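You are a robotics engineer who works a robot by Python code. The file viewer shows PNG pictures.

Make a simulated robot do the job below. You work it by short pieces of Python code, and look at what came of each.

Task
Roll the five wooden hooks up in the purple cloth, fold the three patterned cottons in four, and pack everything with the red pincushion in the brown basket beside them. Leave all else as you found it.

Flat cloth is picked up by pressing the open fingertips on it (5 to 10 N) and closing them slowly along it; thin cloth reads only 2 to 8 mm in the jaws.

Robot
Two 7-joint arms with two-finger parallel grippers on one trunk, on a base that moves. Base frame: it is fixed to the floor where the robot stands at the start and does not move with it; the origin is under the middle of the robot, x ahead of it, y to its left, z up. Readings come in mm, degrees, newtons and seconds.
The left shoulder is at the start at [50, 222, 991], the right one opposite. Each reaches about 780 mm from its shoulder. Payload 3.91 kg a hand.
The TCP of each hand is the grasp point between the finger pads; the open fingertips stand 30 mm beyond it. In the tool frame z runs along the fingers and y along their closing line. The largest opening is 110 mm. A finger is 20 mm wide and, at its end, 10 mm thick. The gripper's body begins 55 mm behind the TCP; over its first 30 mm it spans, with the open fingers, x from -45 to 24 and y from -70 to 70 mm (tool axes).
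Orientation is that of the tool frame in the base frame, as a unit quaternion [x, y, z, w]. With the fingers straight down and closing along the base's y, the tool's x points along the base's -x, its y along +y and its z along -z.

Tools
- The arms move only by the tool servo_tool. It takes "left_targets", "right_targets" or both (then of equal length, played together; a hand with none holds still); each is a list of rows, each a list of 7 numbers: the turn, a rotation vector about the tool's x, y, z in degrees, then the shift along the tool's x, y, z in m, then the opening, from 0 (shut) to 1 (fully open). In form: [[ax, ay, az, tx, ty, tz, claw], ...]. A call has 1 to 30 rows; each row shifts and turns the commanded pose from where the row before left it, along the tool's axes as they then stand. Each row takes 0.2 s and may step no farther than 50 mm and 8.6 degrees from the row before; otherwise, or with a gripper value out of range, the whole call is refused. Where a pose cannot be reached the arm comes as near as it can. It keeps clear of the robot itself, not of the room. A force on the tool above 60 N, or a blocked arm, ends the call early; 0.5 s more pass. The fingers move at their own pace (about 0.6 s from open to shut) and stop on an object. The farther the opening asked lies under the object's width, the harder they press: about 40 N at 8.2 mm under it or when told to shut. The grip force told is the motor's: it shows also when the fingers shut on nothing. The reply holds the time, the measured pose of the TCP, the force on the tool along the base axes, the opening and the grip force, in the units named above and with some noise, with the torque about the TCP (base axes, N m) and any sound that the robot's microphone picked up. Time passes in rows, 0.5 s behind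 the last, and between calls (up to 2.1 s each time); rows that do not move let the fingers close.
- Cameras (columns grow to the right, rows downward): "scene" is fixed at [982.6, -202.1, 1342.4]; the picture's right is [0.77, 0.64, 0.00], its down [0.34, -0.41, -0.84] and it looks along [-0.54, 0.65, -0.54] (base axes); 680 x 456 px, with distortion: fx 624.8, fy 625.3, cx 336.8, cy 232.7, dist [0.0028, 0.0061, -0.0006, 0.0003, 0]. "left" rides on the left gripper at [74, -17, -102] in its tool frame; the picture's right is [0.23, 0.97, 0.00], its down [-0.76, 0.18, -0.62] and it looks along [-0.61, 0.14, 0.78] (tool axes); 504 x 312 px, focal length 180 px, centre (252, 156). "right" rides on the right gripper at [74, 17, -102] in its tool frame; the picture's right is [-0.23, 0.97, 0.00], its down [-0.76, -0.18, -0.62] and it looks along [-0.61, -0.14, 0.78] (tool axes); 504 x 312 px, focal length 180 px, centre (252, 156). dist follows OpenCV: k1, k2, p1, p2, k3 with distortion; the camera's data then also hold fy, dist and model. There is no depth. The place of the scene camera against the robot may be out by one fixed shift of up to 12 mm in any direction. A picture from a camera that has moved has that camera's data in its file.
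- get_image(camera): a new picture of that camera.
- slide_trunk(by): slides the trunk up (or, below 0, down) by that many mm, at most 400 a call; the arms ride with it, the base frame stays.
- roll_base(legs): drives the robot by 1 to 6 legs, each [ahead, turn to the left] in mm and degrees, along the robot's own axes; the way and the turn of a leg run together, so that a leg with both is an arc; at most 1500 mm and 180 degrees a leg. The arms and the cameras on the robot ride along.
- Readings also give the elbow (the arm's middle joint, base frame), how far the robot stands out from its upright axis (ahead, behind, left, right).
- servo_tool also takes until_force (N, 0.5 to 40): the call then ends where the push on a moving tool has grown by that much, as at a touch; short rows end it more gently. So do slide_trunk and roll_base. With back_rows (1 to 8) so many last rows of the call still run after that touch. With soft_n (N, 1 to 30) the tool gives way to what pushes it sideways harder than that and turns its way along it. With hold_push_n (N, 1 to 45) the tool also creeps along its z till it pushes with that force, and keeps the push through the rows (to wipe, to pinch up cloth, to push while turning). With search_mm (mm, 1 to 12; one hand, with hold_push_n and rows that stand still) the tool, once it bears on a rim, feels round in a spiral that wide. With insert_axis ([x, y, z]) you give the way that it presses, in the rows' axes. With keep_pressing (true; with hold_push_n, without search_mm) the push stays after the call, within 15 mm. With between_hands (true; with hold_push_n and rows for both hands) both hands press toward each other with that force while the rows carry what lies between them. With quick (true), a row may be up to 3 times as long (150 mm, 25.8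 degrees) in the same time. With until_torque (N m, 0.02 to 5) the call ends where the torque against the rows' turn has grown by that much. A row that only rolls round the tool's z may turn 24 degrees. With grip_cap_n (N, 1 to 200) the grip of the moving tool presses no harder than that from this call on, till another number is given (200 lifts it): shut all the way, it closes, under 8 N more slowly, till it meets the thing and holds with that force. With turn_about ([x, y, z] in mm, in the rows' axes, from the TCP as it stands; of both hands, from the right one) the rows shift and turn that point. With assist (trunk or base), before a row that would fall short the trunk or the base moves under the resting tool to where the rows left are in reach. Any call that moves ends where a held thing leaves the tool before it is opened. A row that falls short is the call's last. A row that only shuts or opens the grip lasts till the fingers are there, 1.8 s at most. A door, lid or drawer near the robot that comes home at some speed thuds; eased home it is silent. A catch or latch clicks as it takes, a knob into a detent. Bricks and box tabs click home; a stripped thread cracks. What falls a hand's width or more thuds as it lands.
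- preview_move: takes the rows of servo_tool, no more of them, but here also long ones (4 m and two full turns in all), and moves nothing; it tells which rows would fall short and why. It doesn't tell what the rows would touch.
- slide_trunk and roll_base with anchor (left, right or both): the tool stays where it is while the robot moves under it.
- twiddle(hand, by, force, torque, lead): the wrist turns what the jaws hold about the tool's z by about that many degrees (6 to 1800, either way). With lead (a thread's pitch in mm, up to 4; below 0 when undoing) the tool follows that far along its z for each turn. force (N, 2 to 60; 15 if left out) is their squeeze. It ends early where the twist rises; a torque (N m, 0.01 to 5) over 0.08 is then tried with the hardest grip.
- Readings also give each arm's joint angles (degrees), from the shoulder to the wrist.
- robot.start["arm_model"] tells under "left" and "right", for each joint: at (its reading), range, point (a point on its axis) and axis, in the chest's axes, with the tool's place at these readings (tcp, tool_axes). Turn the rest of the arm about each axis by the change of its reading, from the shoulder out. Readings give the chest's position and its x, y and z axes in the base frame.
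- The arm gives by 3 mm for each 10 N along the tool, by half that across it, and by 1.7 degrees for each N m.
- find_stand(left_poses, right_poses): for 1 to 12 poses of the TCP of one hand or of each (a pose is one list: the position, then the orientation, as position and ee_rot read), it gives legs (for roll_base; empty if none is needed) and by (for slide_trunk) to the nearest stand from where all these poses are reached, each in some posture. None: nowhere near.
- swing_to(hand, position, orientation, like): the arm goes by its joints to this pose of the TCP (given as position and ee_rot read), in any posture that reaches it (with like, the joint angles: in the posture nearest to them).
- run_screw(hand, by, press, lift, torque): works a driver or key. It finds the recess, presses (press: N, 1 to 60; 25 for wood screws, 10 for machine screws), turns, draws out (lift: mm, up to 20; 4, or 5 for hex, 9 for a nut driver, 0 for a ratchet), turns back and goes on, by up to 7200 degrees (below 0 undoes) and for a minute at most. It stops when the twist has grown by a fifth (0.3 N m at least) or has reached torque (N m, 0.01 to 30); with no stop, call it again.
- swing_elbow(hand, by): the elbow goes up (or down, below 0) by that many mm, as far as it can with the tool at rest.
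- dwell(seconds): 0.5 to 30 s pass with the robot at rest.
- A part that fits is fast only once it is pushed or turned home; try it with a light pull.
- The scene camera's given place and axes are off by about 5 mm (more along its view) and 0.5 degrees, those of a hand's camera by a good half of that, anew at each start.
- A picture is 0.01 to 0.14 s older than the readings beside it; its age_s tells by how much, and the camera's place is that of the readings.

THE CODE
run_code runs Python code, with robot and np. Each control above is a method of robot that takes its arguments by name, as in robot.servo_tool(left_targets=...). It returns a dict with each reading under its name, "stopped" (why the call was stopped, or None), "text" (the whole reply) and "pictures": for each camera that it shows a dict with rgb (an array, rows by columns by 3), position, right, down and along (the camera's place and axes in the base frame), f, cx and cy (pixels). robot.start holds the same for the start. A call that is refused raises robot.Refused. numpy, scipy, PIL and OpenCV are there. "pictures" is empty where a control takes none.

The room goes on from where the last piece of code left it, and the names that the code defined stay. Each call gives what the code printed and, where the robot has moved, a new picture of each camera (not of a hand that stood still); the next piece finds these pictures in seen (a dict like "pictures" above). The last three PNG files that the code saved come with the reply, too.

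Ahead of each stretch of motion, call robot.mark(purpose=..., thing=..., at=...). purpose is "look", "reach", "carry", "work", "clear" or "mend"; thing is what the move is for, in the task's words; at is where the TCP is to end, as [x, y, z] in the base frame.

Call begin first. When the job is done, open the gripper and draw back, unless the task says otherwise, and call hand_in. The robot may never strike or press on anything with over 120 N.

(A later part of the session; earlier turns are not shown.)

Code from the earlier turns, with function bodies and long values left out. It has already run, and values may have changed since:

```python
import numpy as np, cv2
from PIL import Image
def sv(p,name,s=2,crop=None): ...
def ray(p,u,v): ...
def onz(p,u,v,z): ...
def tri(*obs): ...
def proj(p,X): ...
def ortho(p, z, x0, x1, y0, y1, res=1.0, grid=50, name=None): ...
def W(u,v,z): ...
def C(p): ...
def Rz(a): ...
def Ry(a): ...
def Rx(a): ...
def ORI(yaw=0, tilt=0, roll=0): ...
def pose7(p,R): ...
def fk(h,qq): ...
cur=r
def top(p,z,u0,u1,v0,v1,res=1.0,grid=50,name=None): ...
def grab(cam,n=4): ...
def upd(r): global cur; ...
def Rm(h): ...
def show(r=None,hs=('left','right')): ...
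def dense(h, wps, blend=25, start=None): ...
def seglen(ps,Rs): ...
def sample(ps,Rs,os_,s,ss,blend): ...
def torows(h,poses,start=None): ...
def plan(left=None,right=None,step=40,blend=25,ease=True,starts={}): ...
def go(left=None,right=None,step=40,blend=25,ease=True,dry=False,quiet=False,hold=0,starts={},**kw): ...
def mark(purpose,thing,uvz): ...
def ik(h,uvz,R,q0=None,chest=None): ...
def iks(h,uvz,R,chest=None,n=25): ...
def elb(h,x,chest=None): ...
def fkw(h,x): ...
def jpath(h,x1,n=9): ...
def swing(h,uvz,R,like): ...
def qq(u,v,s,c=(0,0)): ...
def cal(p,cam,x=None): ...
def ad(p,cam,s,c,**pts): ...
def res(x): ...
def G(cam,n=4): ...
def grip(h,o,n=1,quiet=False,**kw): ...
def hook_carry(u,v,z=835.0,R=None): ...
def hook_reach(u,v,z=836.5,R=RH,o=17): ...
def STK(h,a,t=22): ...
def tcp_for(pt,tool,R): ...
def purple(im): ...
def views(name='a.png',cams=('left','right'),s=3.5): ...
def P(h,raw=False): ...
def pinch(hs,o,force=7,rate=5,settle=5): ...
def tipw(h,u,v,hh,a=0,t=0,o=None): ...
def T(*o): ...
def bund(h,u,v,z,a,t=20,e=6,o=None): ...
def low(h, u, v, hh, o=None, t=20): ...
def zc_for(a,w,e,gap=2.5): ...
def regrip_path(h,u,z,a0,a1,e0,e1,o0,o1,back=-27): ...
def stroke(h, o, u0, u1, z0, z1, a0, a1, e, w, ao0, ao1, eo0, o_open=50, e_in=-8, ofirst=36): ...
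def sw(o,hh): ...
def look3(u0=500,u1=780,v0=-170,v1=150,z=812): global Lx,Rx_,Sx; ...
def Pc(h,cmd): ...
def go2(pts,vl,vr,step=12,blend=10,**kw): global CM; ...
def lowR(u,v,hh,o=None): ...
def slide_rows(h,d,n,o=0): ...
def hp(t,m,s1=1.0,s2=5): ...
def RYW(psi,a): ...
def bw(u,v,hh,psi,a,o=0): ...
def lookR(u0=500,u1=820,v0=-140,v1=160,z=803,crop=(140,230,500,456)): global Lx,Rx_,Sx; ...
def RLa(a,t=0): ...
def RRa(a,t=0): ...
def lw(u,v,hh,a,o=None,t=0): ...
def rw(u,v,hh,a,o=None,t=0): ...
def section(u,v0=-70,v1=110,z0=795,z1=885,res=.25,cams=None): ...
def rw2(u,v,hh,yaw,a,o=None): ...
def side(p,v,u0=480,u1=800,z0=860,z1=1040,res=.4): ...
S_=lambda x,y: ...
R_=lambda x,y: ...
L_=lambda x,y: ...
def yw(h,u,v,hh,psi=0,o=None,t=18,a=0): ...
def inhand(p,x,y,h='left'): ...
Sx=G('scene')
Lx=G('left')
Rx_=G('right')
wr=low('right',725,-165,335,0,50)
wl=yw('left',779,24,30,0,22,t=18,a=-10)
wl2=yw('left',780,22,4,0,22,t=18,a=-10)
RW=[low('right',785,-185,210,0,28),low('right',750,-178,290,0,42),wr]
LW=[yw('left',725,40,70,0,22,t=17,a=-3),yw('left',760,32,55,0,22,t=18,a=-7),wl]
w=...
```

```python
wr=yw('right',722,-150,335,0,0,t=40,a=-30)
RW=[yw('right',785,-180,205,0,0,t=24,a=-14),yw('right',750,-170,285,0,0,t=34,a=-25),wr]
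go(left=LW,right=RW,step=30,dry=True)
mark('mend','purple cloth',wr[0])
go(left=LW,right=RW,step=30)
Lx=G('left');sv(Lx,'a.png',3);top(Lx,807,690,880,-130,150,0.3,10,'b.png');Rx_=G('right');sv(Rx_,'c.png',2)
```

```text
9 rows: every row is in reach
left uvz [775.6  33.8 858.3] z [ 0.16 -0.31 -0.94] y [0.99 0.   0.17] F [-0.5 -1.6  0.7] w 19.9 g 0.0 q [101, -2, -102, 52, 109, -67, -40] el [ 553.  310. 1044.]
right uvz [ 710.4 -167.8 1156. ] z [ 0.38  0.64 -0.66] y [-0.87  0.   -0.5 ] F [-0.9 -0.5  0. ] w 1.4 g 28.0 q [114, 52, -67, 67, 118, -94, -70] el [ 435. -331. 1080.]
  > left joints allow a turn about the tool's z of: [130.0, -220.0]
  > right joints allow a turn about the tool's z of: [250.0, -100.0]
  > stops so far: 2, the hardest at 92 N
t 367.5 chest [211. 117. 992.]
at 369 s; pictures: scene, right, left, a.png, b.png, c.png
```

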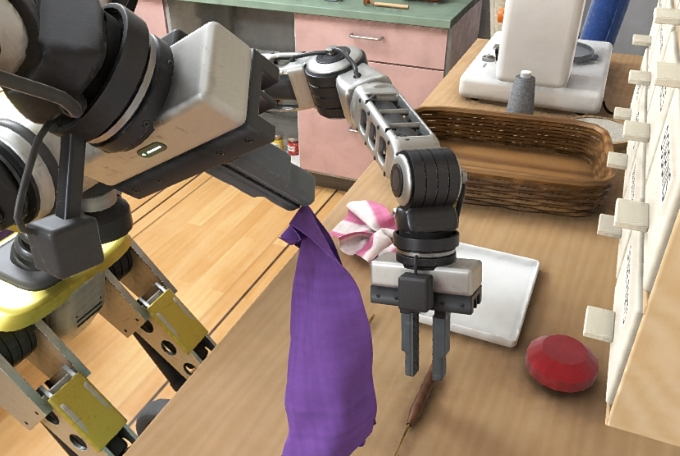

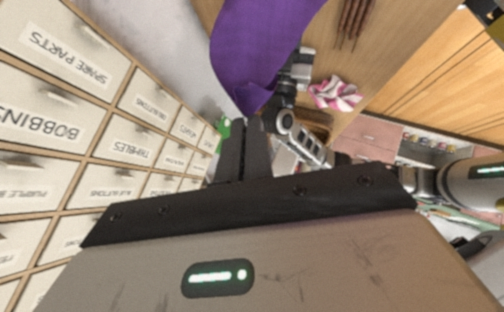

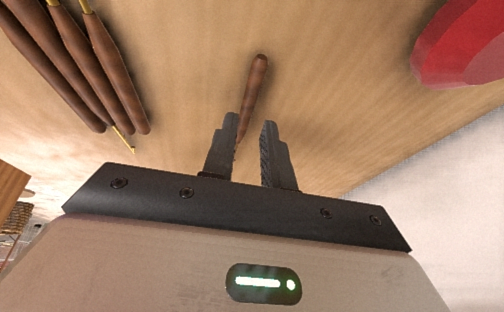

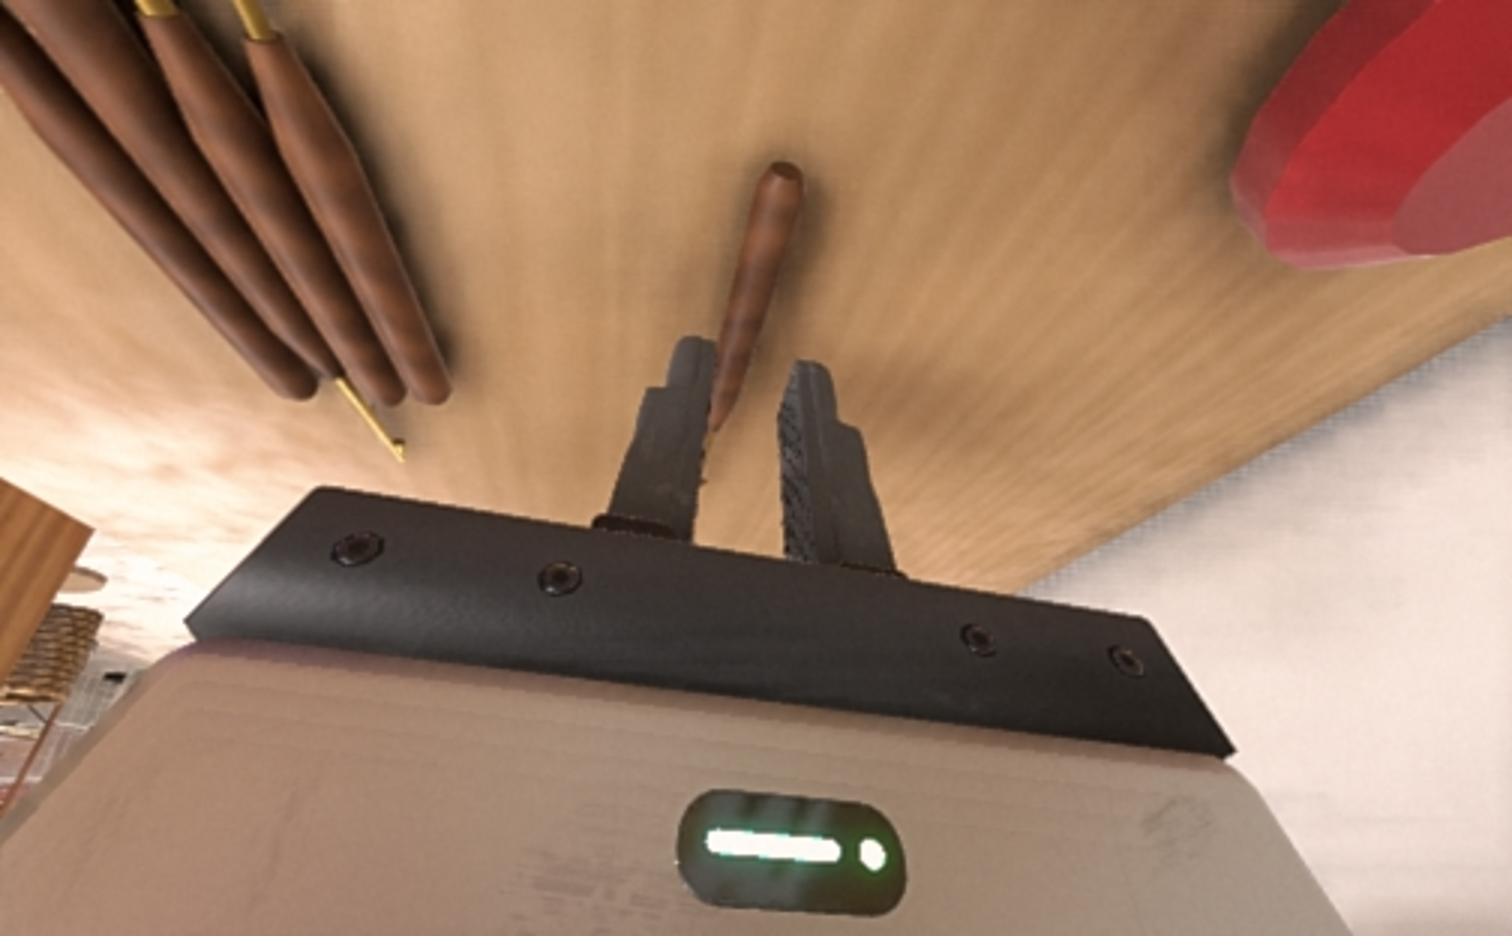

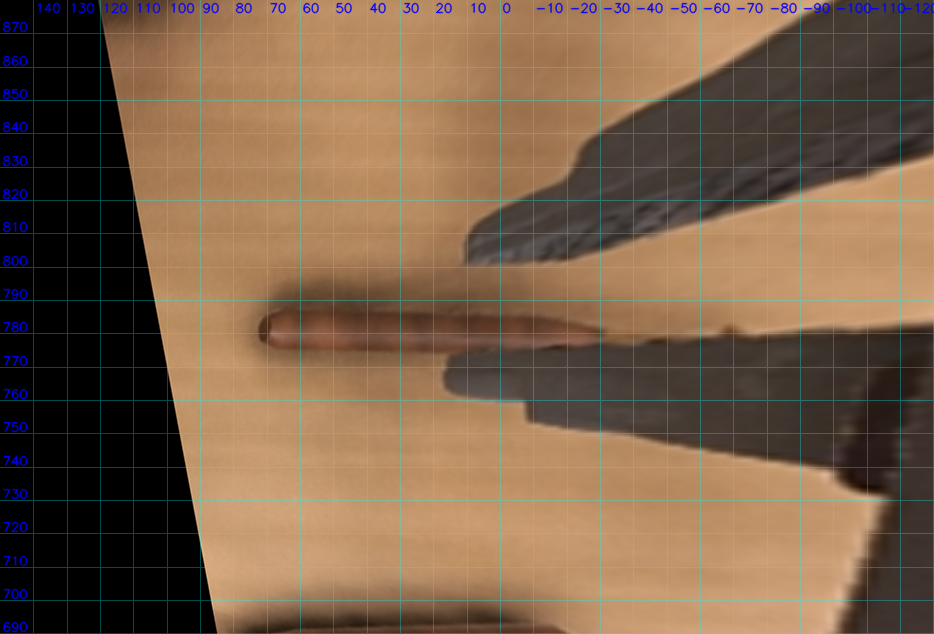

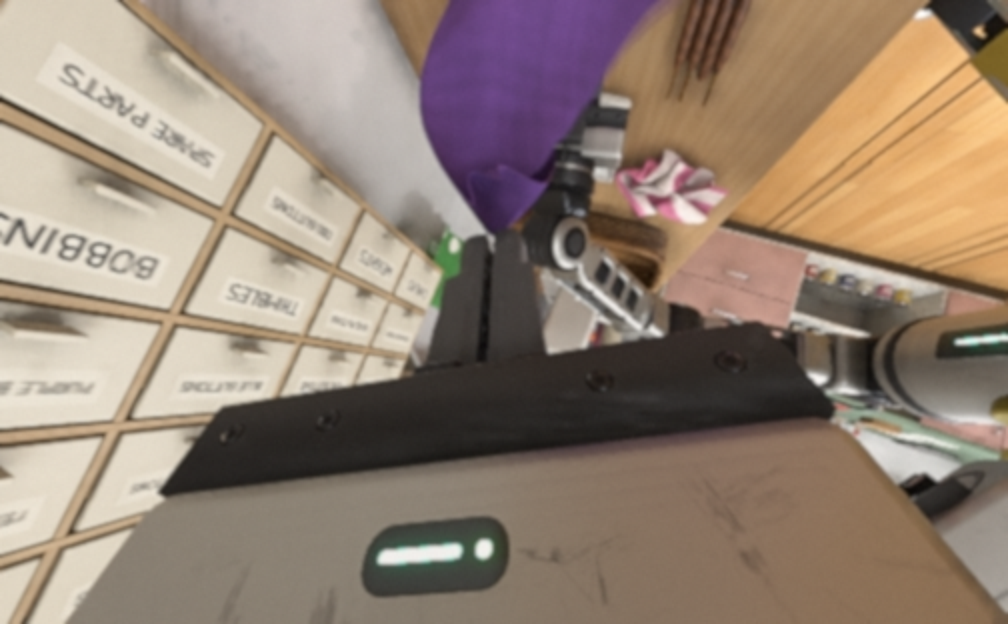

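```python
w=yw('left',780,24,3.8,0,20,t=15,a=-2)
print(ik('left',w[0],w[1]))
mark('reach','wooden hook',w[0])
go(left=[yw('left',780,24,15,0,20,t=15,a=-3),w],step=8,until_force=6,hold=1)
grip('left',0,n=4,grip_cap_n=15)
if cur['left_grip_width']>8:
    w=yw('left',664,36,17,3,0,t=15,a=0)
    mark('carry','wooden hook',w[0])
    go(left=[yw('left',770,26,35,0,0,t=15,a=-2),yw('left',680,35,40,3,0,t=15),yw('left',664,36,27,3,0,t=15)],step=32,blend=15)
Lx=G('left');sv(Lx,'a.png',3);top(Lx,807,600,760,-130,150,0.3,10,'b.png');
```

```text
(array([  96.,  -11., -101.,   33.,  113.,  -77.,  -48.]), 0.0)
left uvz [778.1  31.7 834.1] z [ 0.04 -0.26 -0.97] y [ 1.   -0.    0.04] F [ 0.9 -0.7  0.4] w 19.9 g 0.1 q [96, -10, -100, 35, 112, -77, -48] el [ 550.  267. 1020.]
  > left joints allow a turn about the tool's z of: [120.0, -220.0]
  > stops so far: 2, the hardest at 92 N
t 371.0 chest [211. 117. 992.]
left uvz [778.3  31.9 834. ] z [ 0.04 -0.26 -0.97] y [1.   0.   0.04] F [ 0.9 -0.7  0.5] w 12.6 g 13.0 q [96, -10, -100, 35, 112, -77, -48] el [ 550.  267. 1020.]
  > left joints allow a turn about the tool's z of: [120.0, -220.0]
  > stops so far: 2, the hardest at 92 N
t 373.0 chest [211. 117. 992.]
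left uvz [663.6  43.6 858. ] z [ 0.01 -0.26 -0.97] y [ 1.    0.06 -0.01] F [-0.  -1.9 -1.1] w 12.6 g 13.2 q [105, 8, -101, 81, 111, -70, -17] el [ 550.  358. 1066.]
  > left joints allow a turn about the tool's z of: [150.0, -210.0]
  > stops so far: 2, the hardest at 92 N
t 374.7 chest [211. 117. 992.]
at 375 s; pictures: scene, left, a.png, b.png
```

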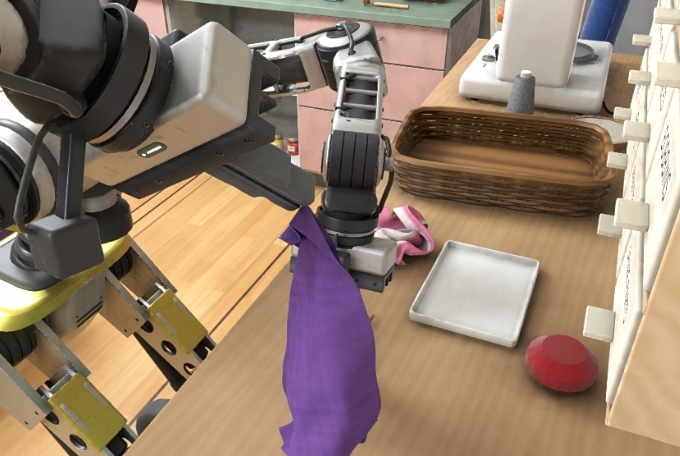

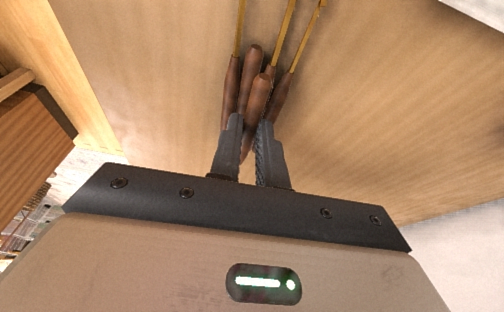

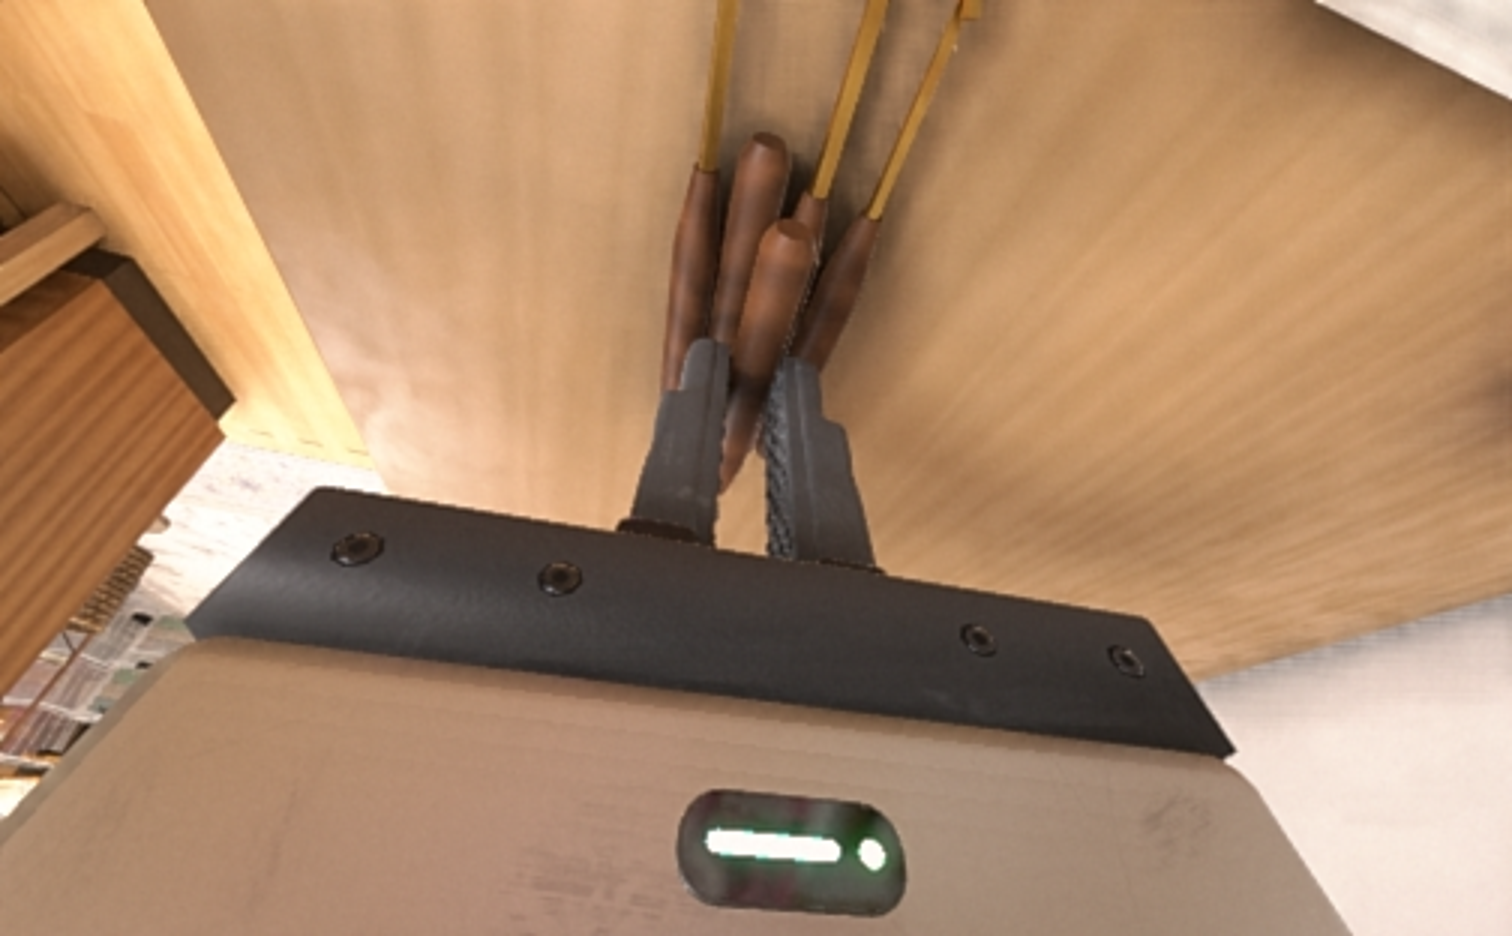

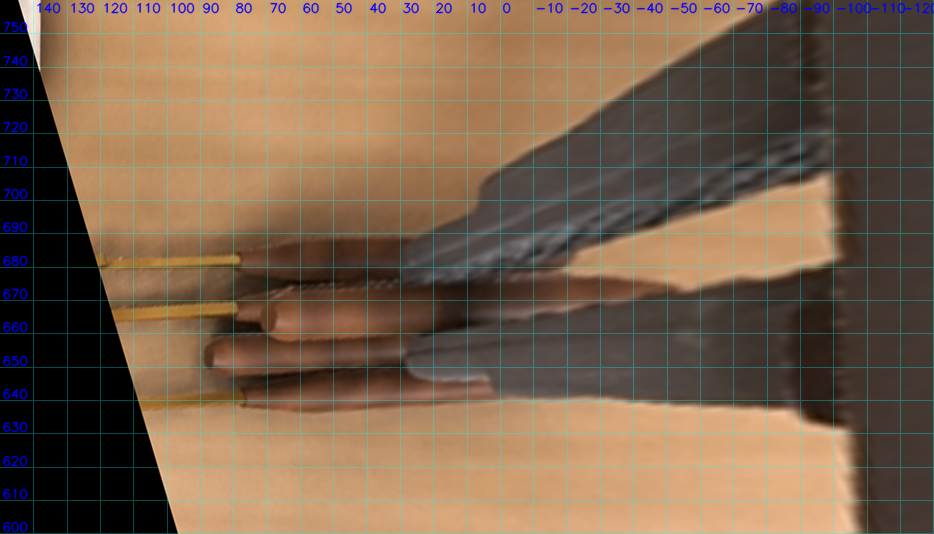

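```python
go(left=[yw('left',663.3,36,15.8,3,0,t=15)],step=6,until_force=6,hold=1,quiet=True)
grip('left',18,n=3,quiet=True)
w=yw('left',712,20,135,0,40,t=72)
mark('reach','purple cloth',w[0])
go(left=[yw('left',664,40,45,3,22,t=18)],step=25,quiet=True)
Lh=G('left');top(Lh,807,600,760,-130,150,0.3,10,'c.png');
go(left=[yw('left',685,38,95,1,32,t=45),w],step=36,grip_cap_n=200)
Lx=G('left',1);sv(Lx,'a.png',3);Sx=G('scene',1);sv(Sx,'b.png',4,(230,180,450,456))
```

```text
left uvz [711.9  49.5 944.2] z [ 0.   -0.95 -0.3 ] y [1. 0. 0.] F [-0.  -2.9 -0.5] w 40.6 g 0.1 q [80, 26, -73, 84, 130, -45, -52] el [535. 452. 948.]
  > left joints allow a turn about the tool's z of: [130.0, -240.0]
  > stops so far: 2, the hardest at 92 N
t 380.7 chest [211. 117. 991.]
at 381 s; pictures: scene, left, c.png, a.png, b.png
```

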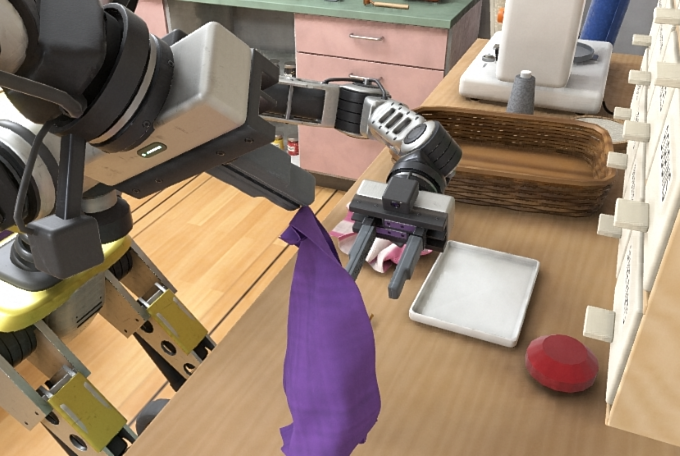

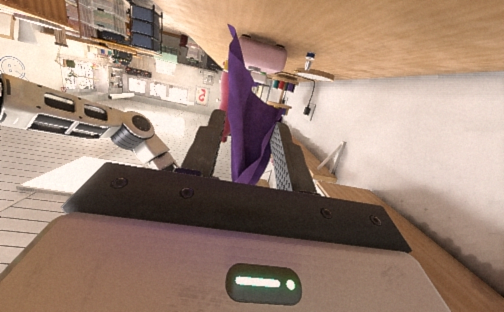

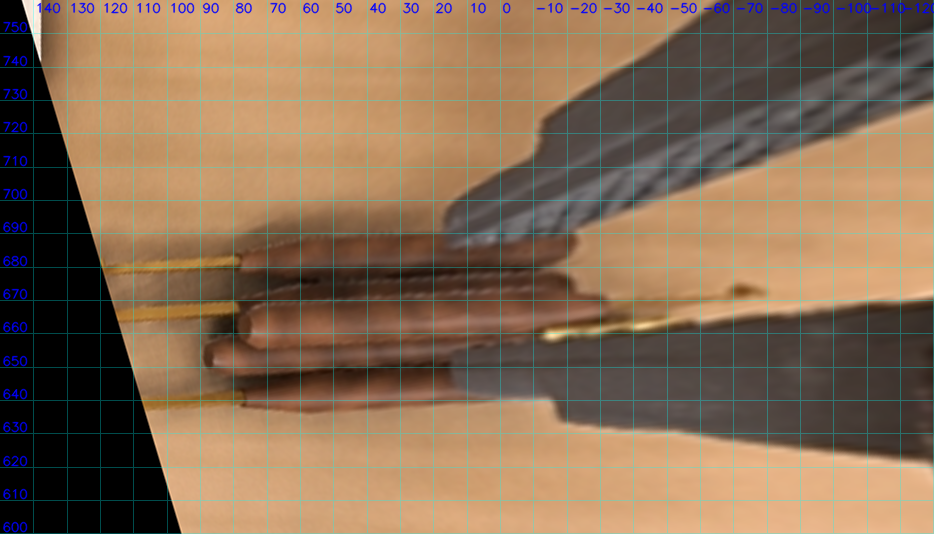

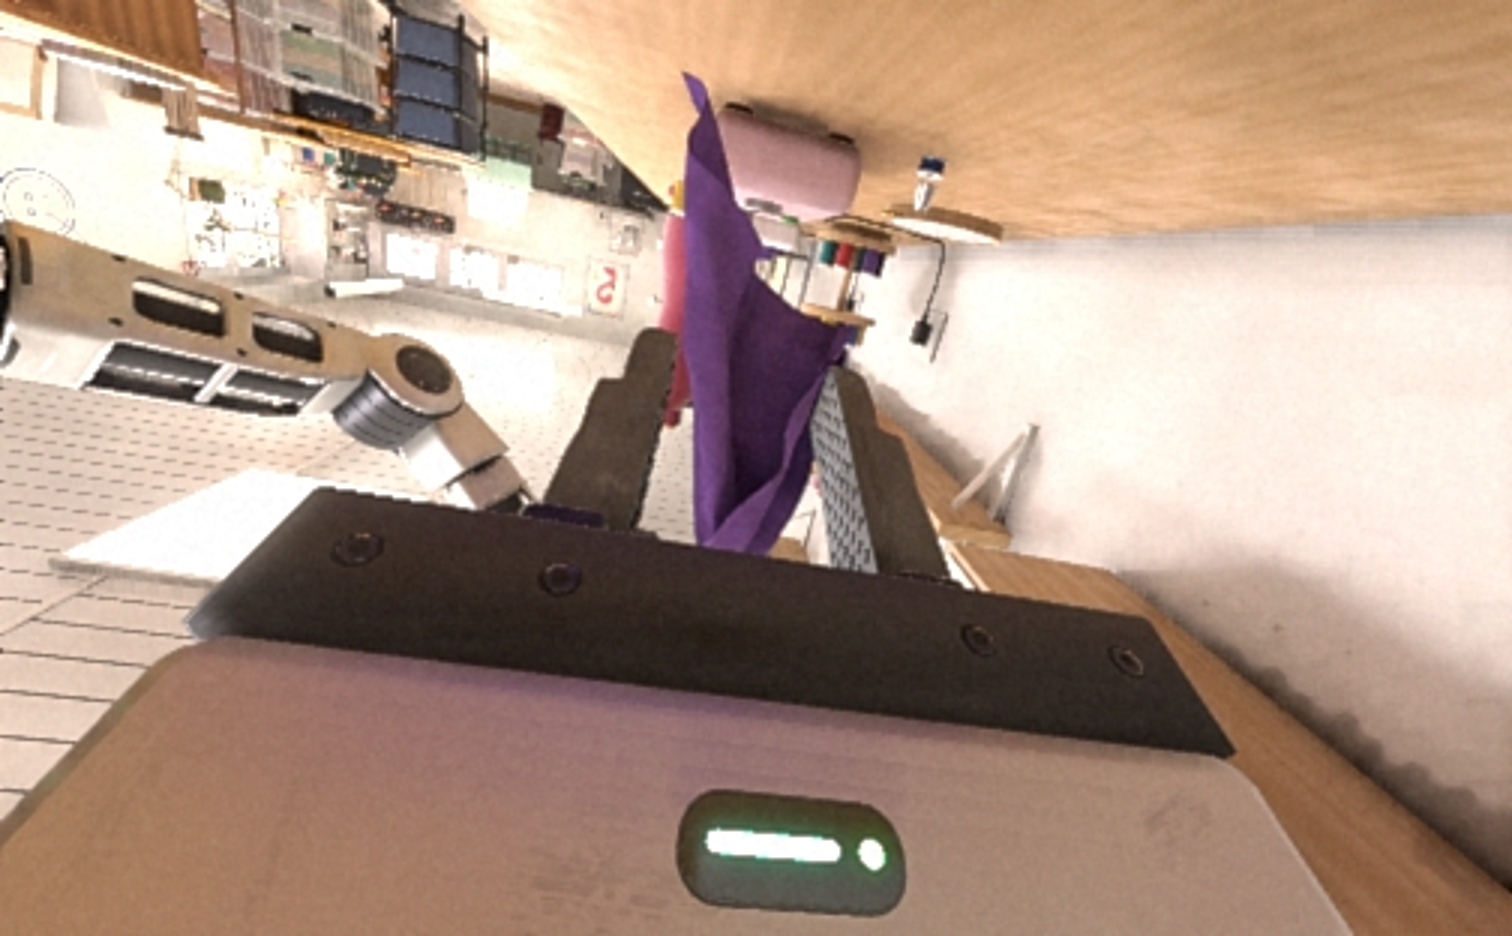

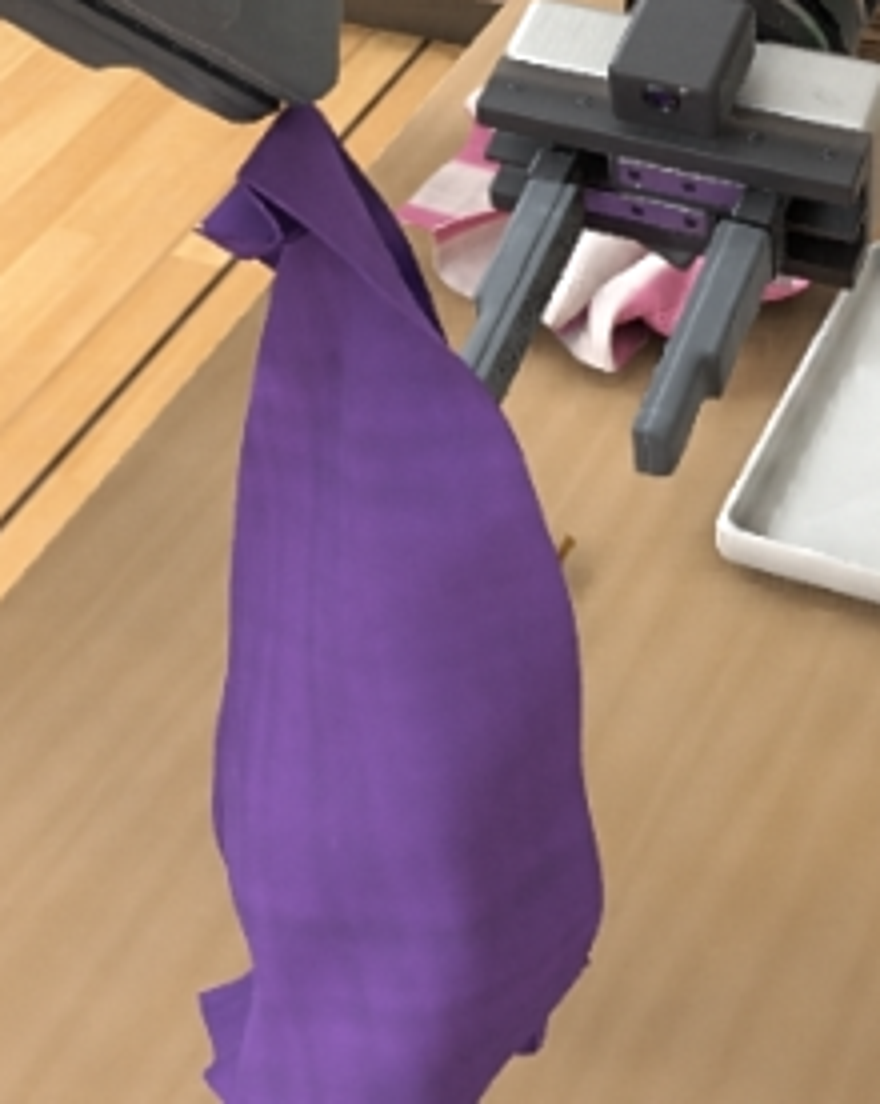

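```python
Lx=G('left',1);Sx=G('scene',1)
a=side(Lx,-140,620,840,800,1150,.35);b=side(Sx,-140,620,840,800,1150,.35)
Image.fromarray(np.hstack([a,b])).save('a.png')
Image.fromarray(cv2.resize(np.ascontiguousarray(Lx['rgb'][10:195,205:305][::-1]).astype(np.uint8),None,fx=7,fy=7,interpolation=cv2.INTER_CUBIC)).save('b.png')
```

```text
at 381 s; pictures: a.png, b.png
```

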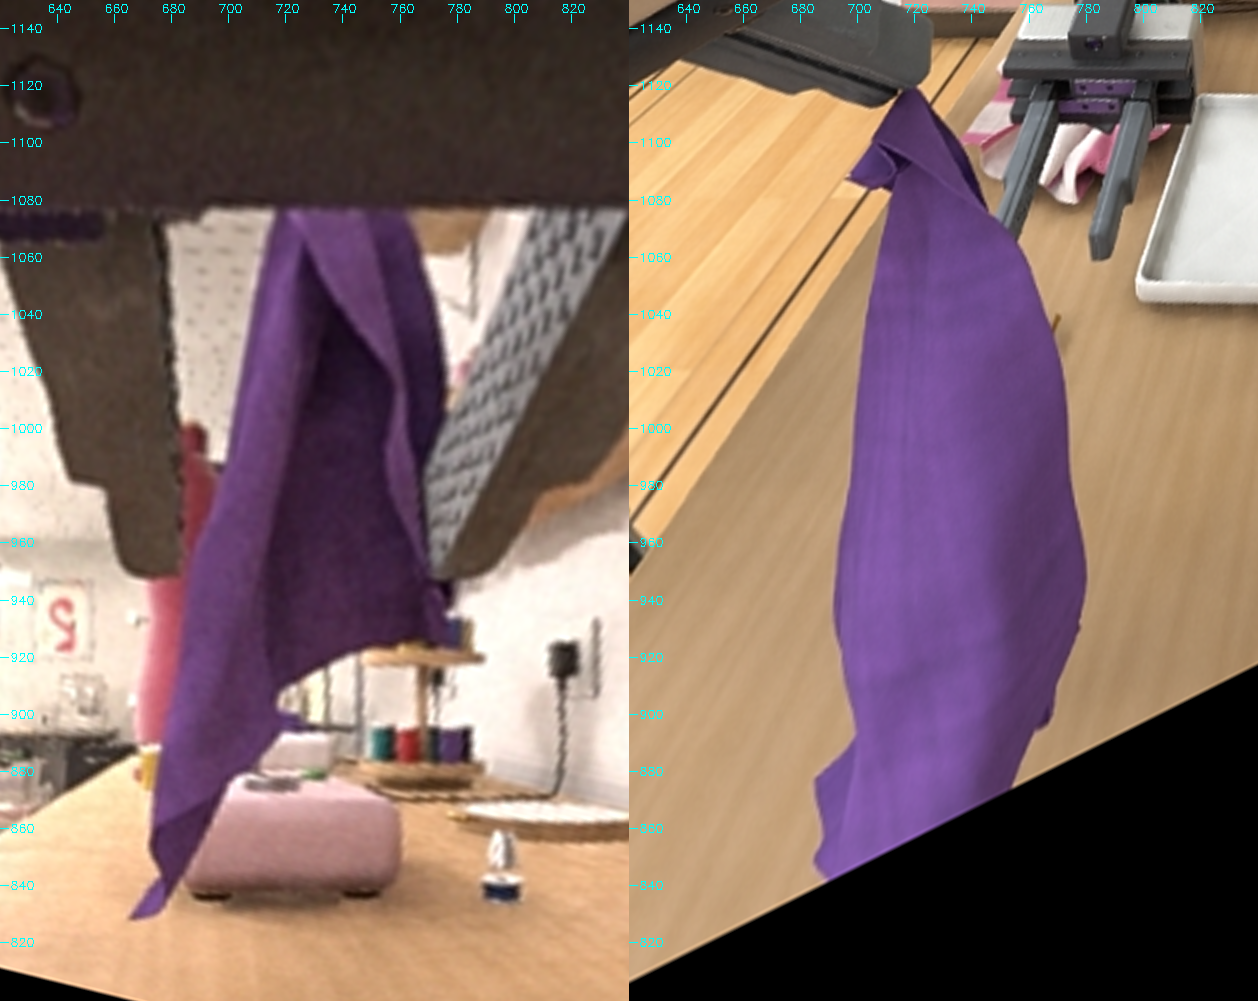

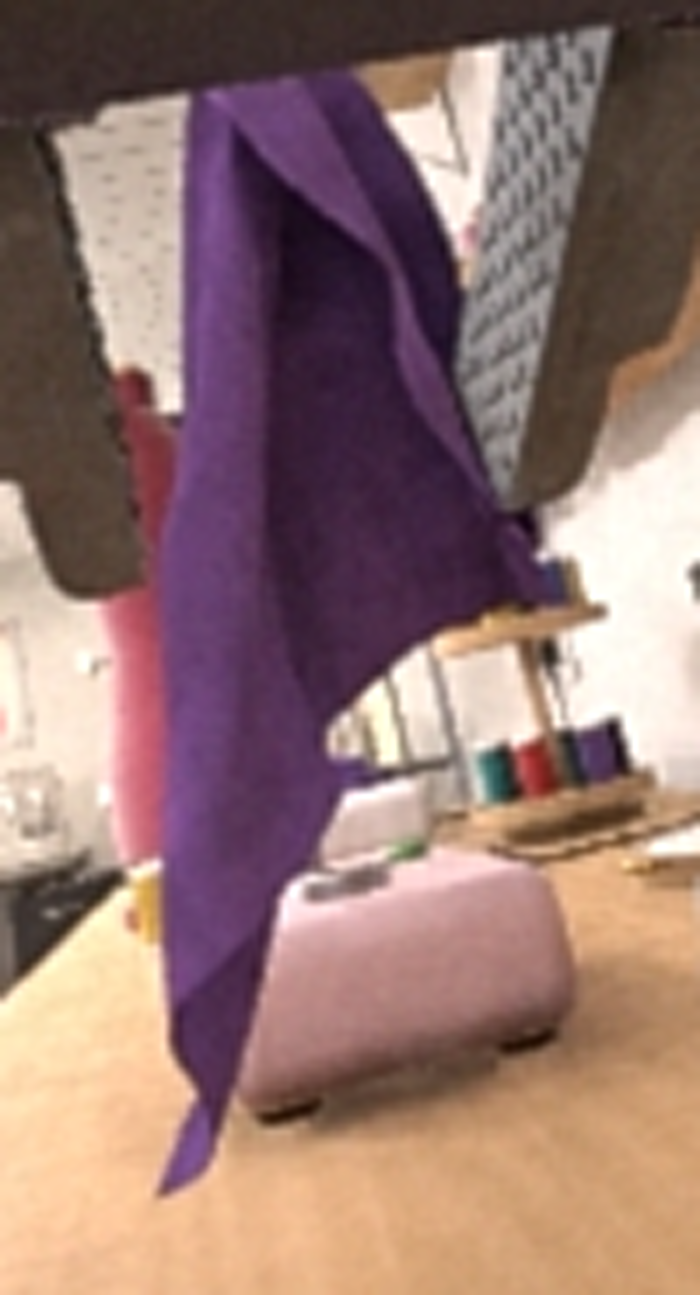

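```python
def px(p,u,v,z): return proj(p,W(u,v,z))[0][0]
l=px(Lx,775,-140,924)
for s in [(767,897),(778,930),(684,878),(684,848)]:
    print(s,T((Lx,*l),(Sx,*px(Sx,s[0],-140,s[1]))))
print('low',[T((Lx,*px(Lx,a,-140,b)),(Sx,*px(Sx,s[0],-140,s[1]))) for (a,b),s in [((672,853),(684,848)),((676,862),(684,878)),((725,897),(684,878))]])
# successive pictures: is it still swinging?
for i in range(3):
    p=G('scene',1);m=purple(p['rgb']);ys,xs=np.nonzero(m[380:440,250:420]);print(xs.mean().round(1),p.get('age_s'))
Rx_=G('right',1);sv(Rx_,'a.png',4,(150,0,400,150))
```

```text
(767, 897) (array([ 777.5, -161.3,  925.5]), [2.8, 2.8])
(778, 930) (array([ 775. , -135. ,  923.6]), [1.3, 1.3])
(684, 878) (array([ 748.5, -180.9,  935.4]), [37.0, 37.0])
(684, 848) (array([ 755.6, -198.1,  935.2]), [33.9, 33.9])
low [(array([ 678. , -139.9,  850.5]), [6.5, 6.5]), (array([ 677.2, -129.1,  863.4]), [0.4, 0.4]), (array([ 711.9, -160.2,  902. ]), [15.8, 15.8])]
80.5 0.037
80.5 0.037
80.5 0.037
at 381 s; pictures: a.png
```

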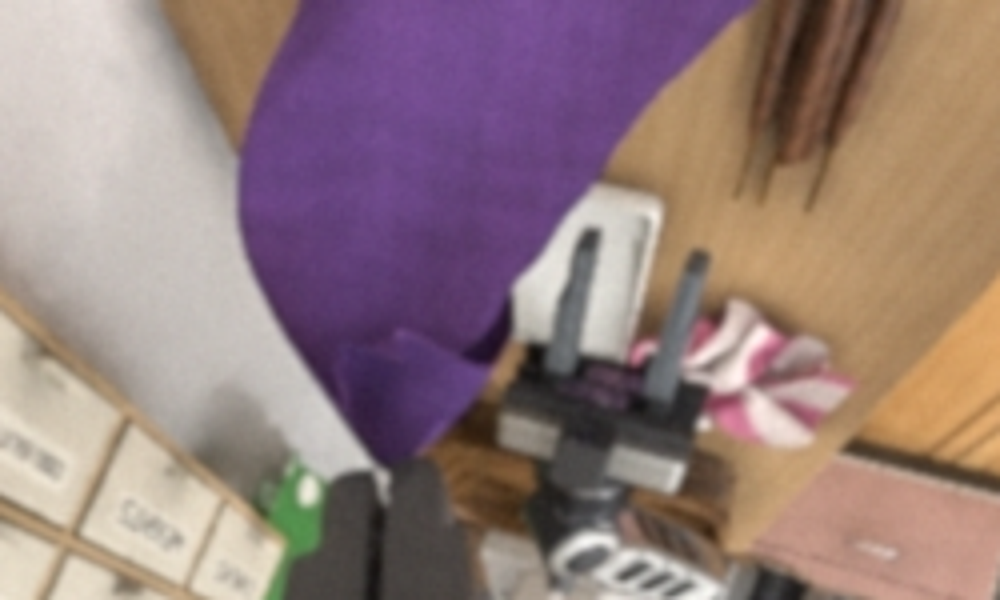

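```python
wr=yw('right',682,-105,360,0,0,t=40,a=-30)
wl=yw('left',735,-55,160,0,44,t=72)
print(ik('right',wr[0],wr[1]),ik('left',wl[0],wl[1]))
mark('reach','purple cloth',wl[0])
go(left=[wl],right=[wr],step=11,hold=2)
Lx=G('left',1);Sx=G('scene',1)
a=side(Lx,-90,600,820,820,1170,.35);b=side(Sx,-90,600,820,820,1170,.35)
Image.fromarray(np.hstack([a,b])).save('a.png')
```

```text
(array([118.,  53., -66.,  77., 120., -93., -59.]), 0.0) (array([ 85.,  11., -74.,  67., 129., -46., -51.]), 0.0)
left uvz [734.4 -26.9 970.5] z [-0.   -0.95 -0.31] y [ 1. -0. -0.] F [-0.6 -4.3  0.9] w 43.4 g 0.2 q [85, 11, -74, 68, 129, -46, -51] el [557. 374. 973.]
right uvz [ 670.3 -124.2 1181.2] z [ 0.38  0.65 -0.66] y [-0.86 -0.   -0.5 ] F [ 0.  -2.   0.6] w 1.4 g 28.0 q [118, 53, -66, 78, 120, -92, -60] el [ 426. -334. 1091.]
  > left joints allow a turn about the tool's z of: [130.0, -240.0]
  > right joints allow a turn about the tool's z of: [240.0, -110.0]
  > stops so far: 2, the hardest at 92 N
t 383.0 chest [211. 117. 995.]
at 383 s; pictures: scene, right, left, a.png
```

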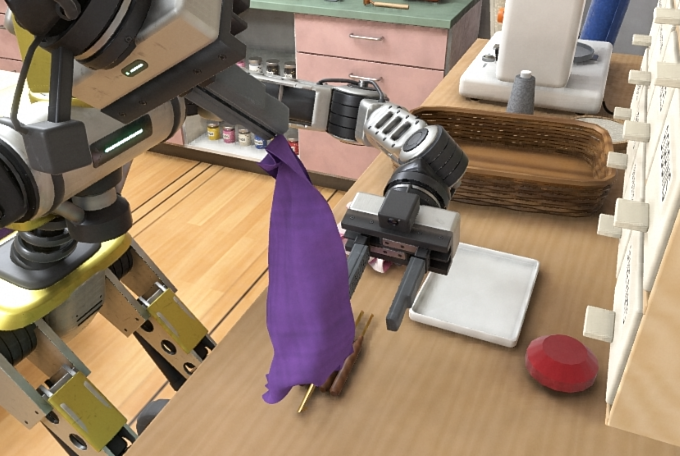

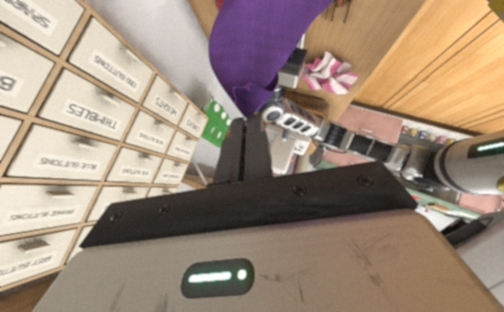

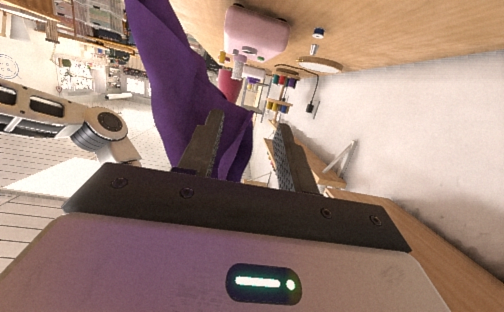

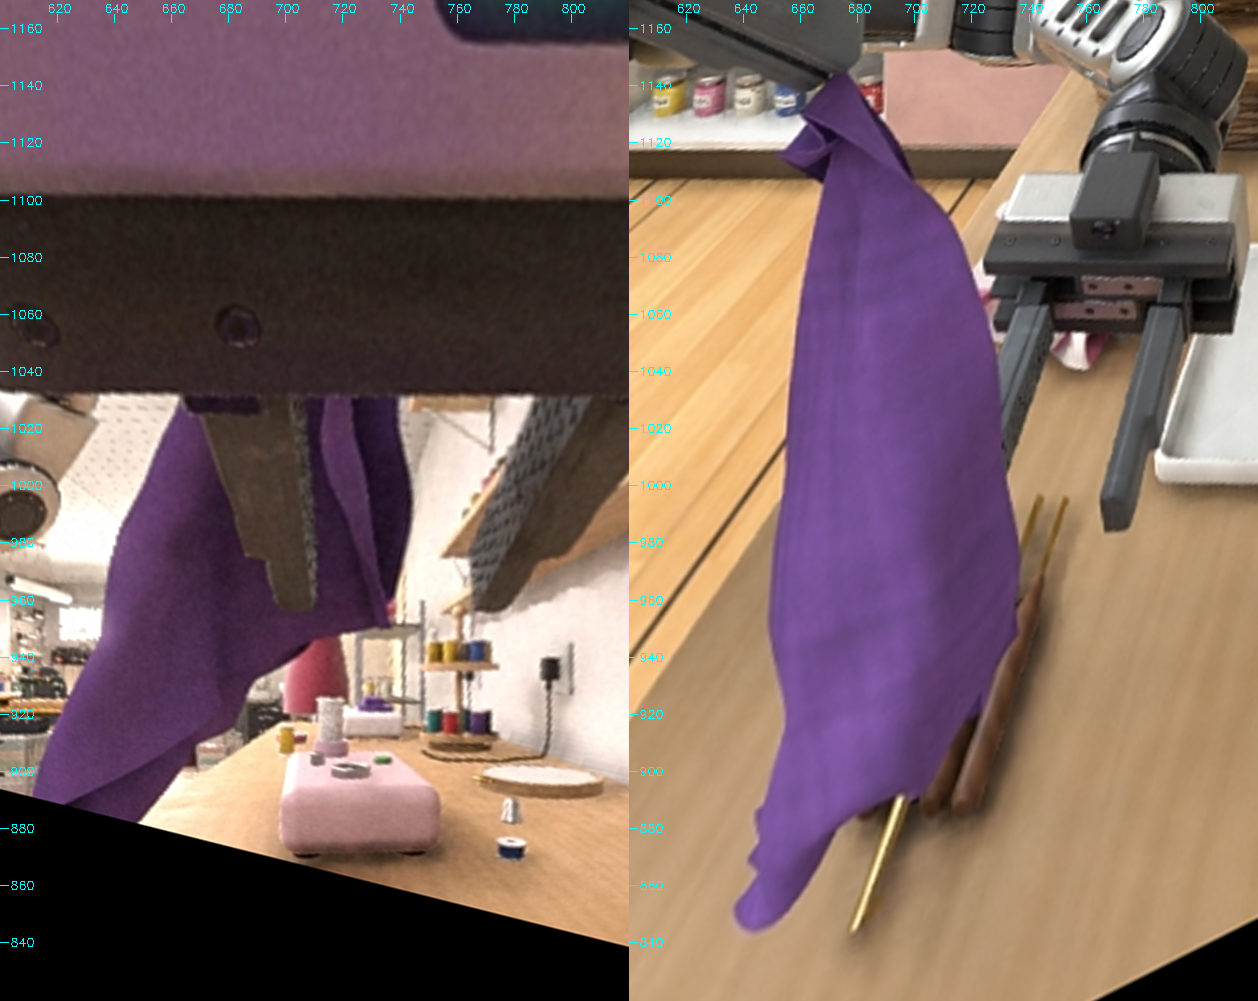

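```python
wl=yw('left',735,-110,161,0,30,t=72)
mark('reach','purple cloth',wl[0])
go(left=[wl],step=16,quiet=True)
Lx=G('left',1);Sx=G('scene',1)
a=side(Lx,-100,600,820,820,1170,.35);b=side(Sx,-100,600,820,820,1170,.35)
Image.fromarray(np.hstack([a,b])).save('a.png')
grip('left',0,n=1)
Lx=G('left',1);sv(Lx,'b.png',3)
```

```text
left uvz [735.3 -81.4 970.6] z [ 0.   -0.95 -0.31] y [ 1.   -0.    0.01] F [ 0.6 -3.7  0.4] w 1.7 g 40.5 q [86, 0, -73, 58, 126, -45, -52] el [559. 321. 977.]
  > left joints allow a turn about the tool's z of: [120.0, -240.0]
  > stops so far: 2, the hardest at 92 N
t 386.1 chest [211. 117. 995.]
at 386 s; pictures: scene, left, a.png, b.png
```

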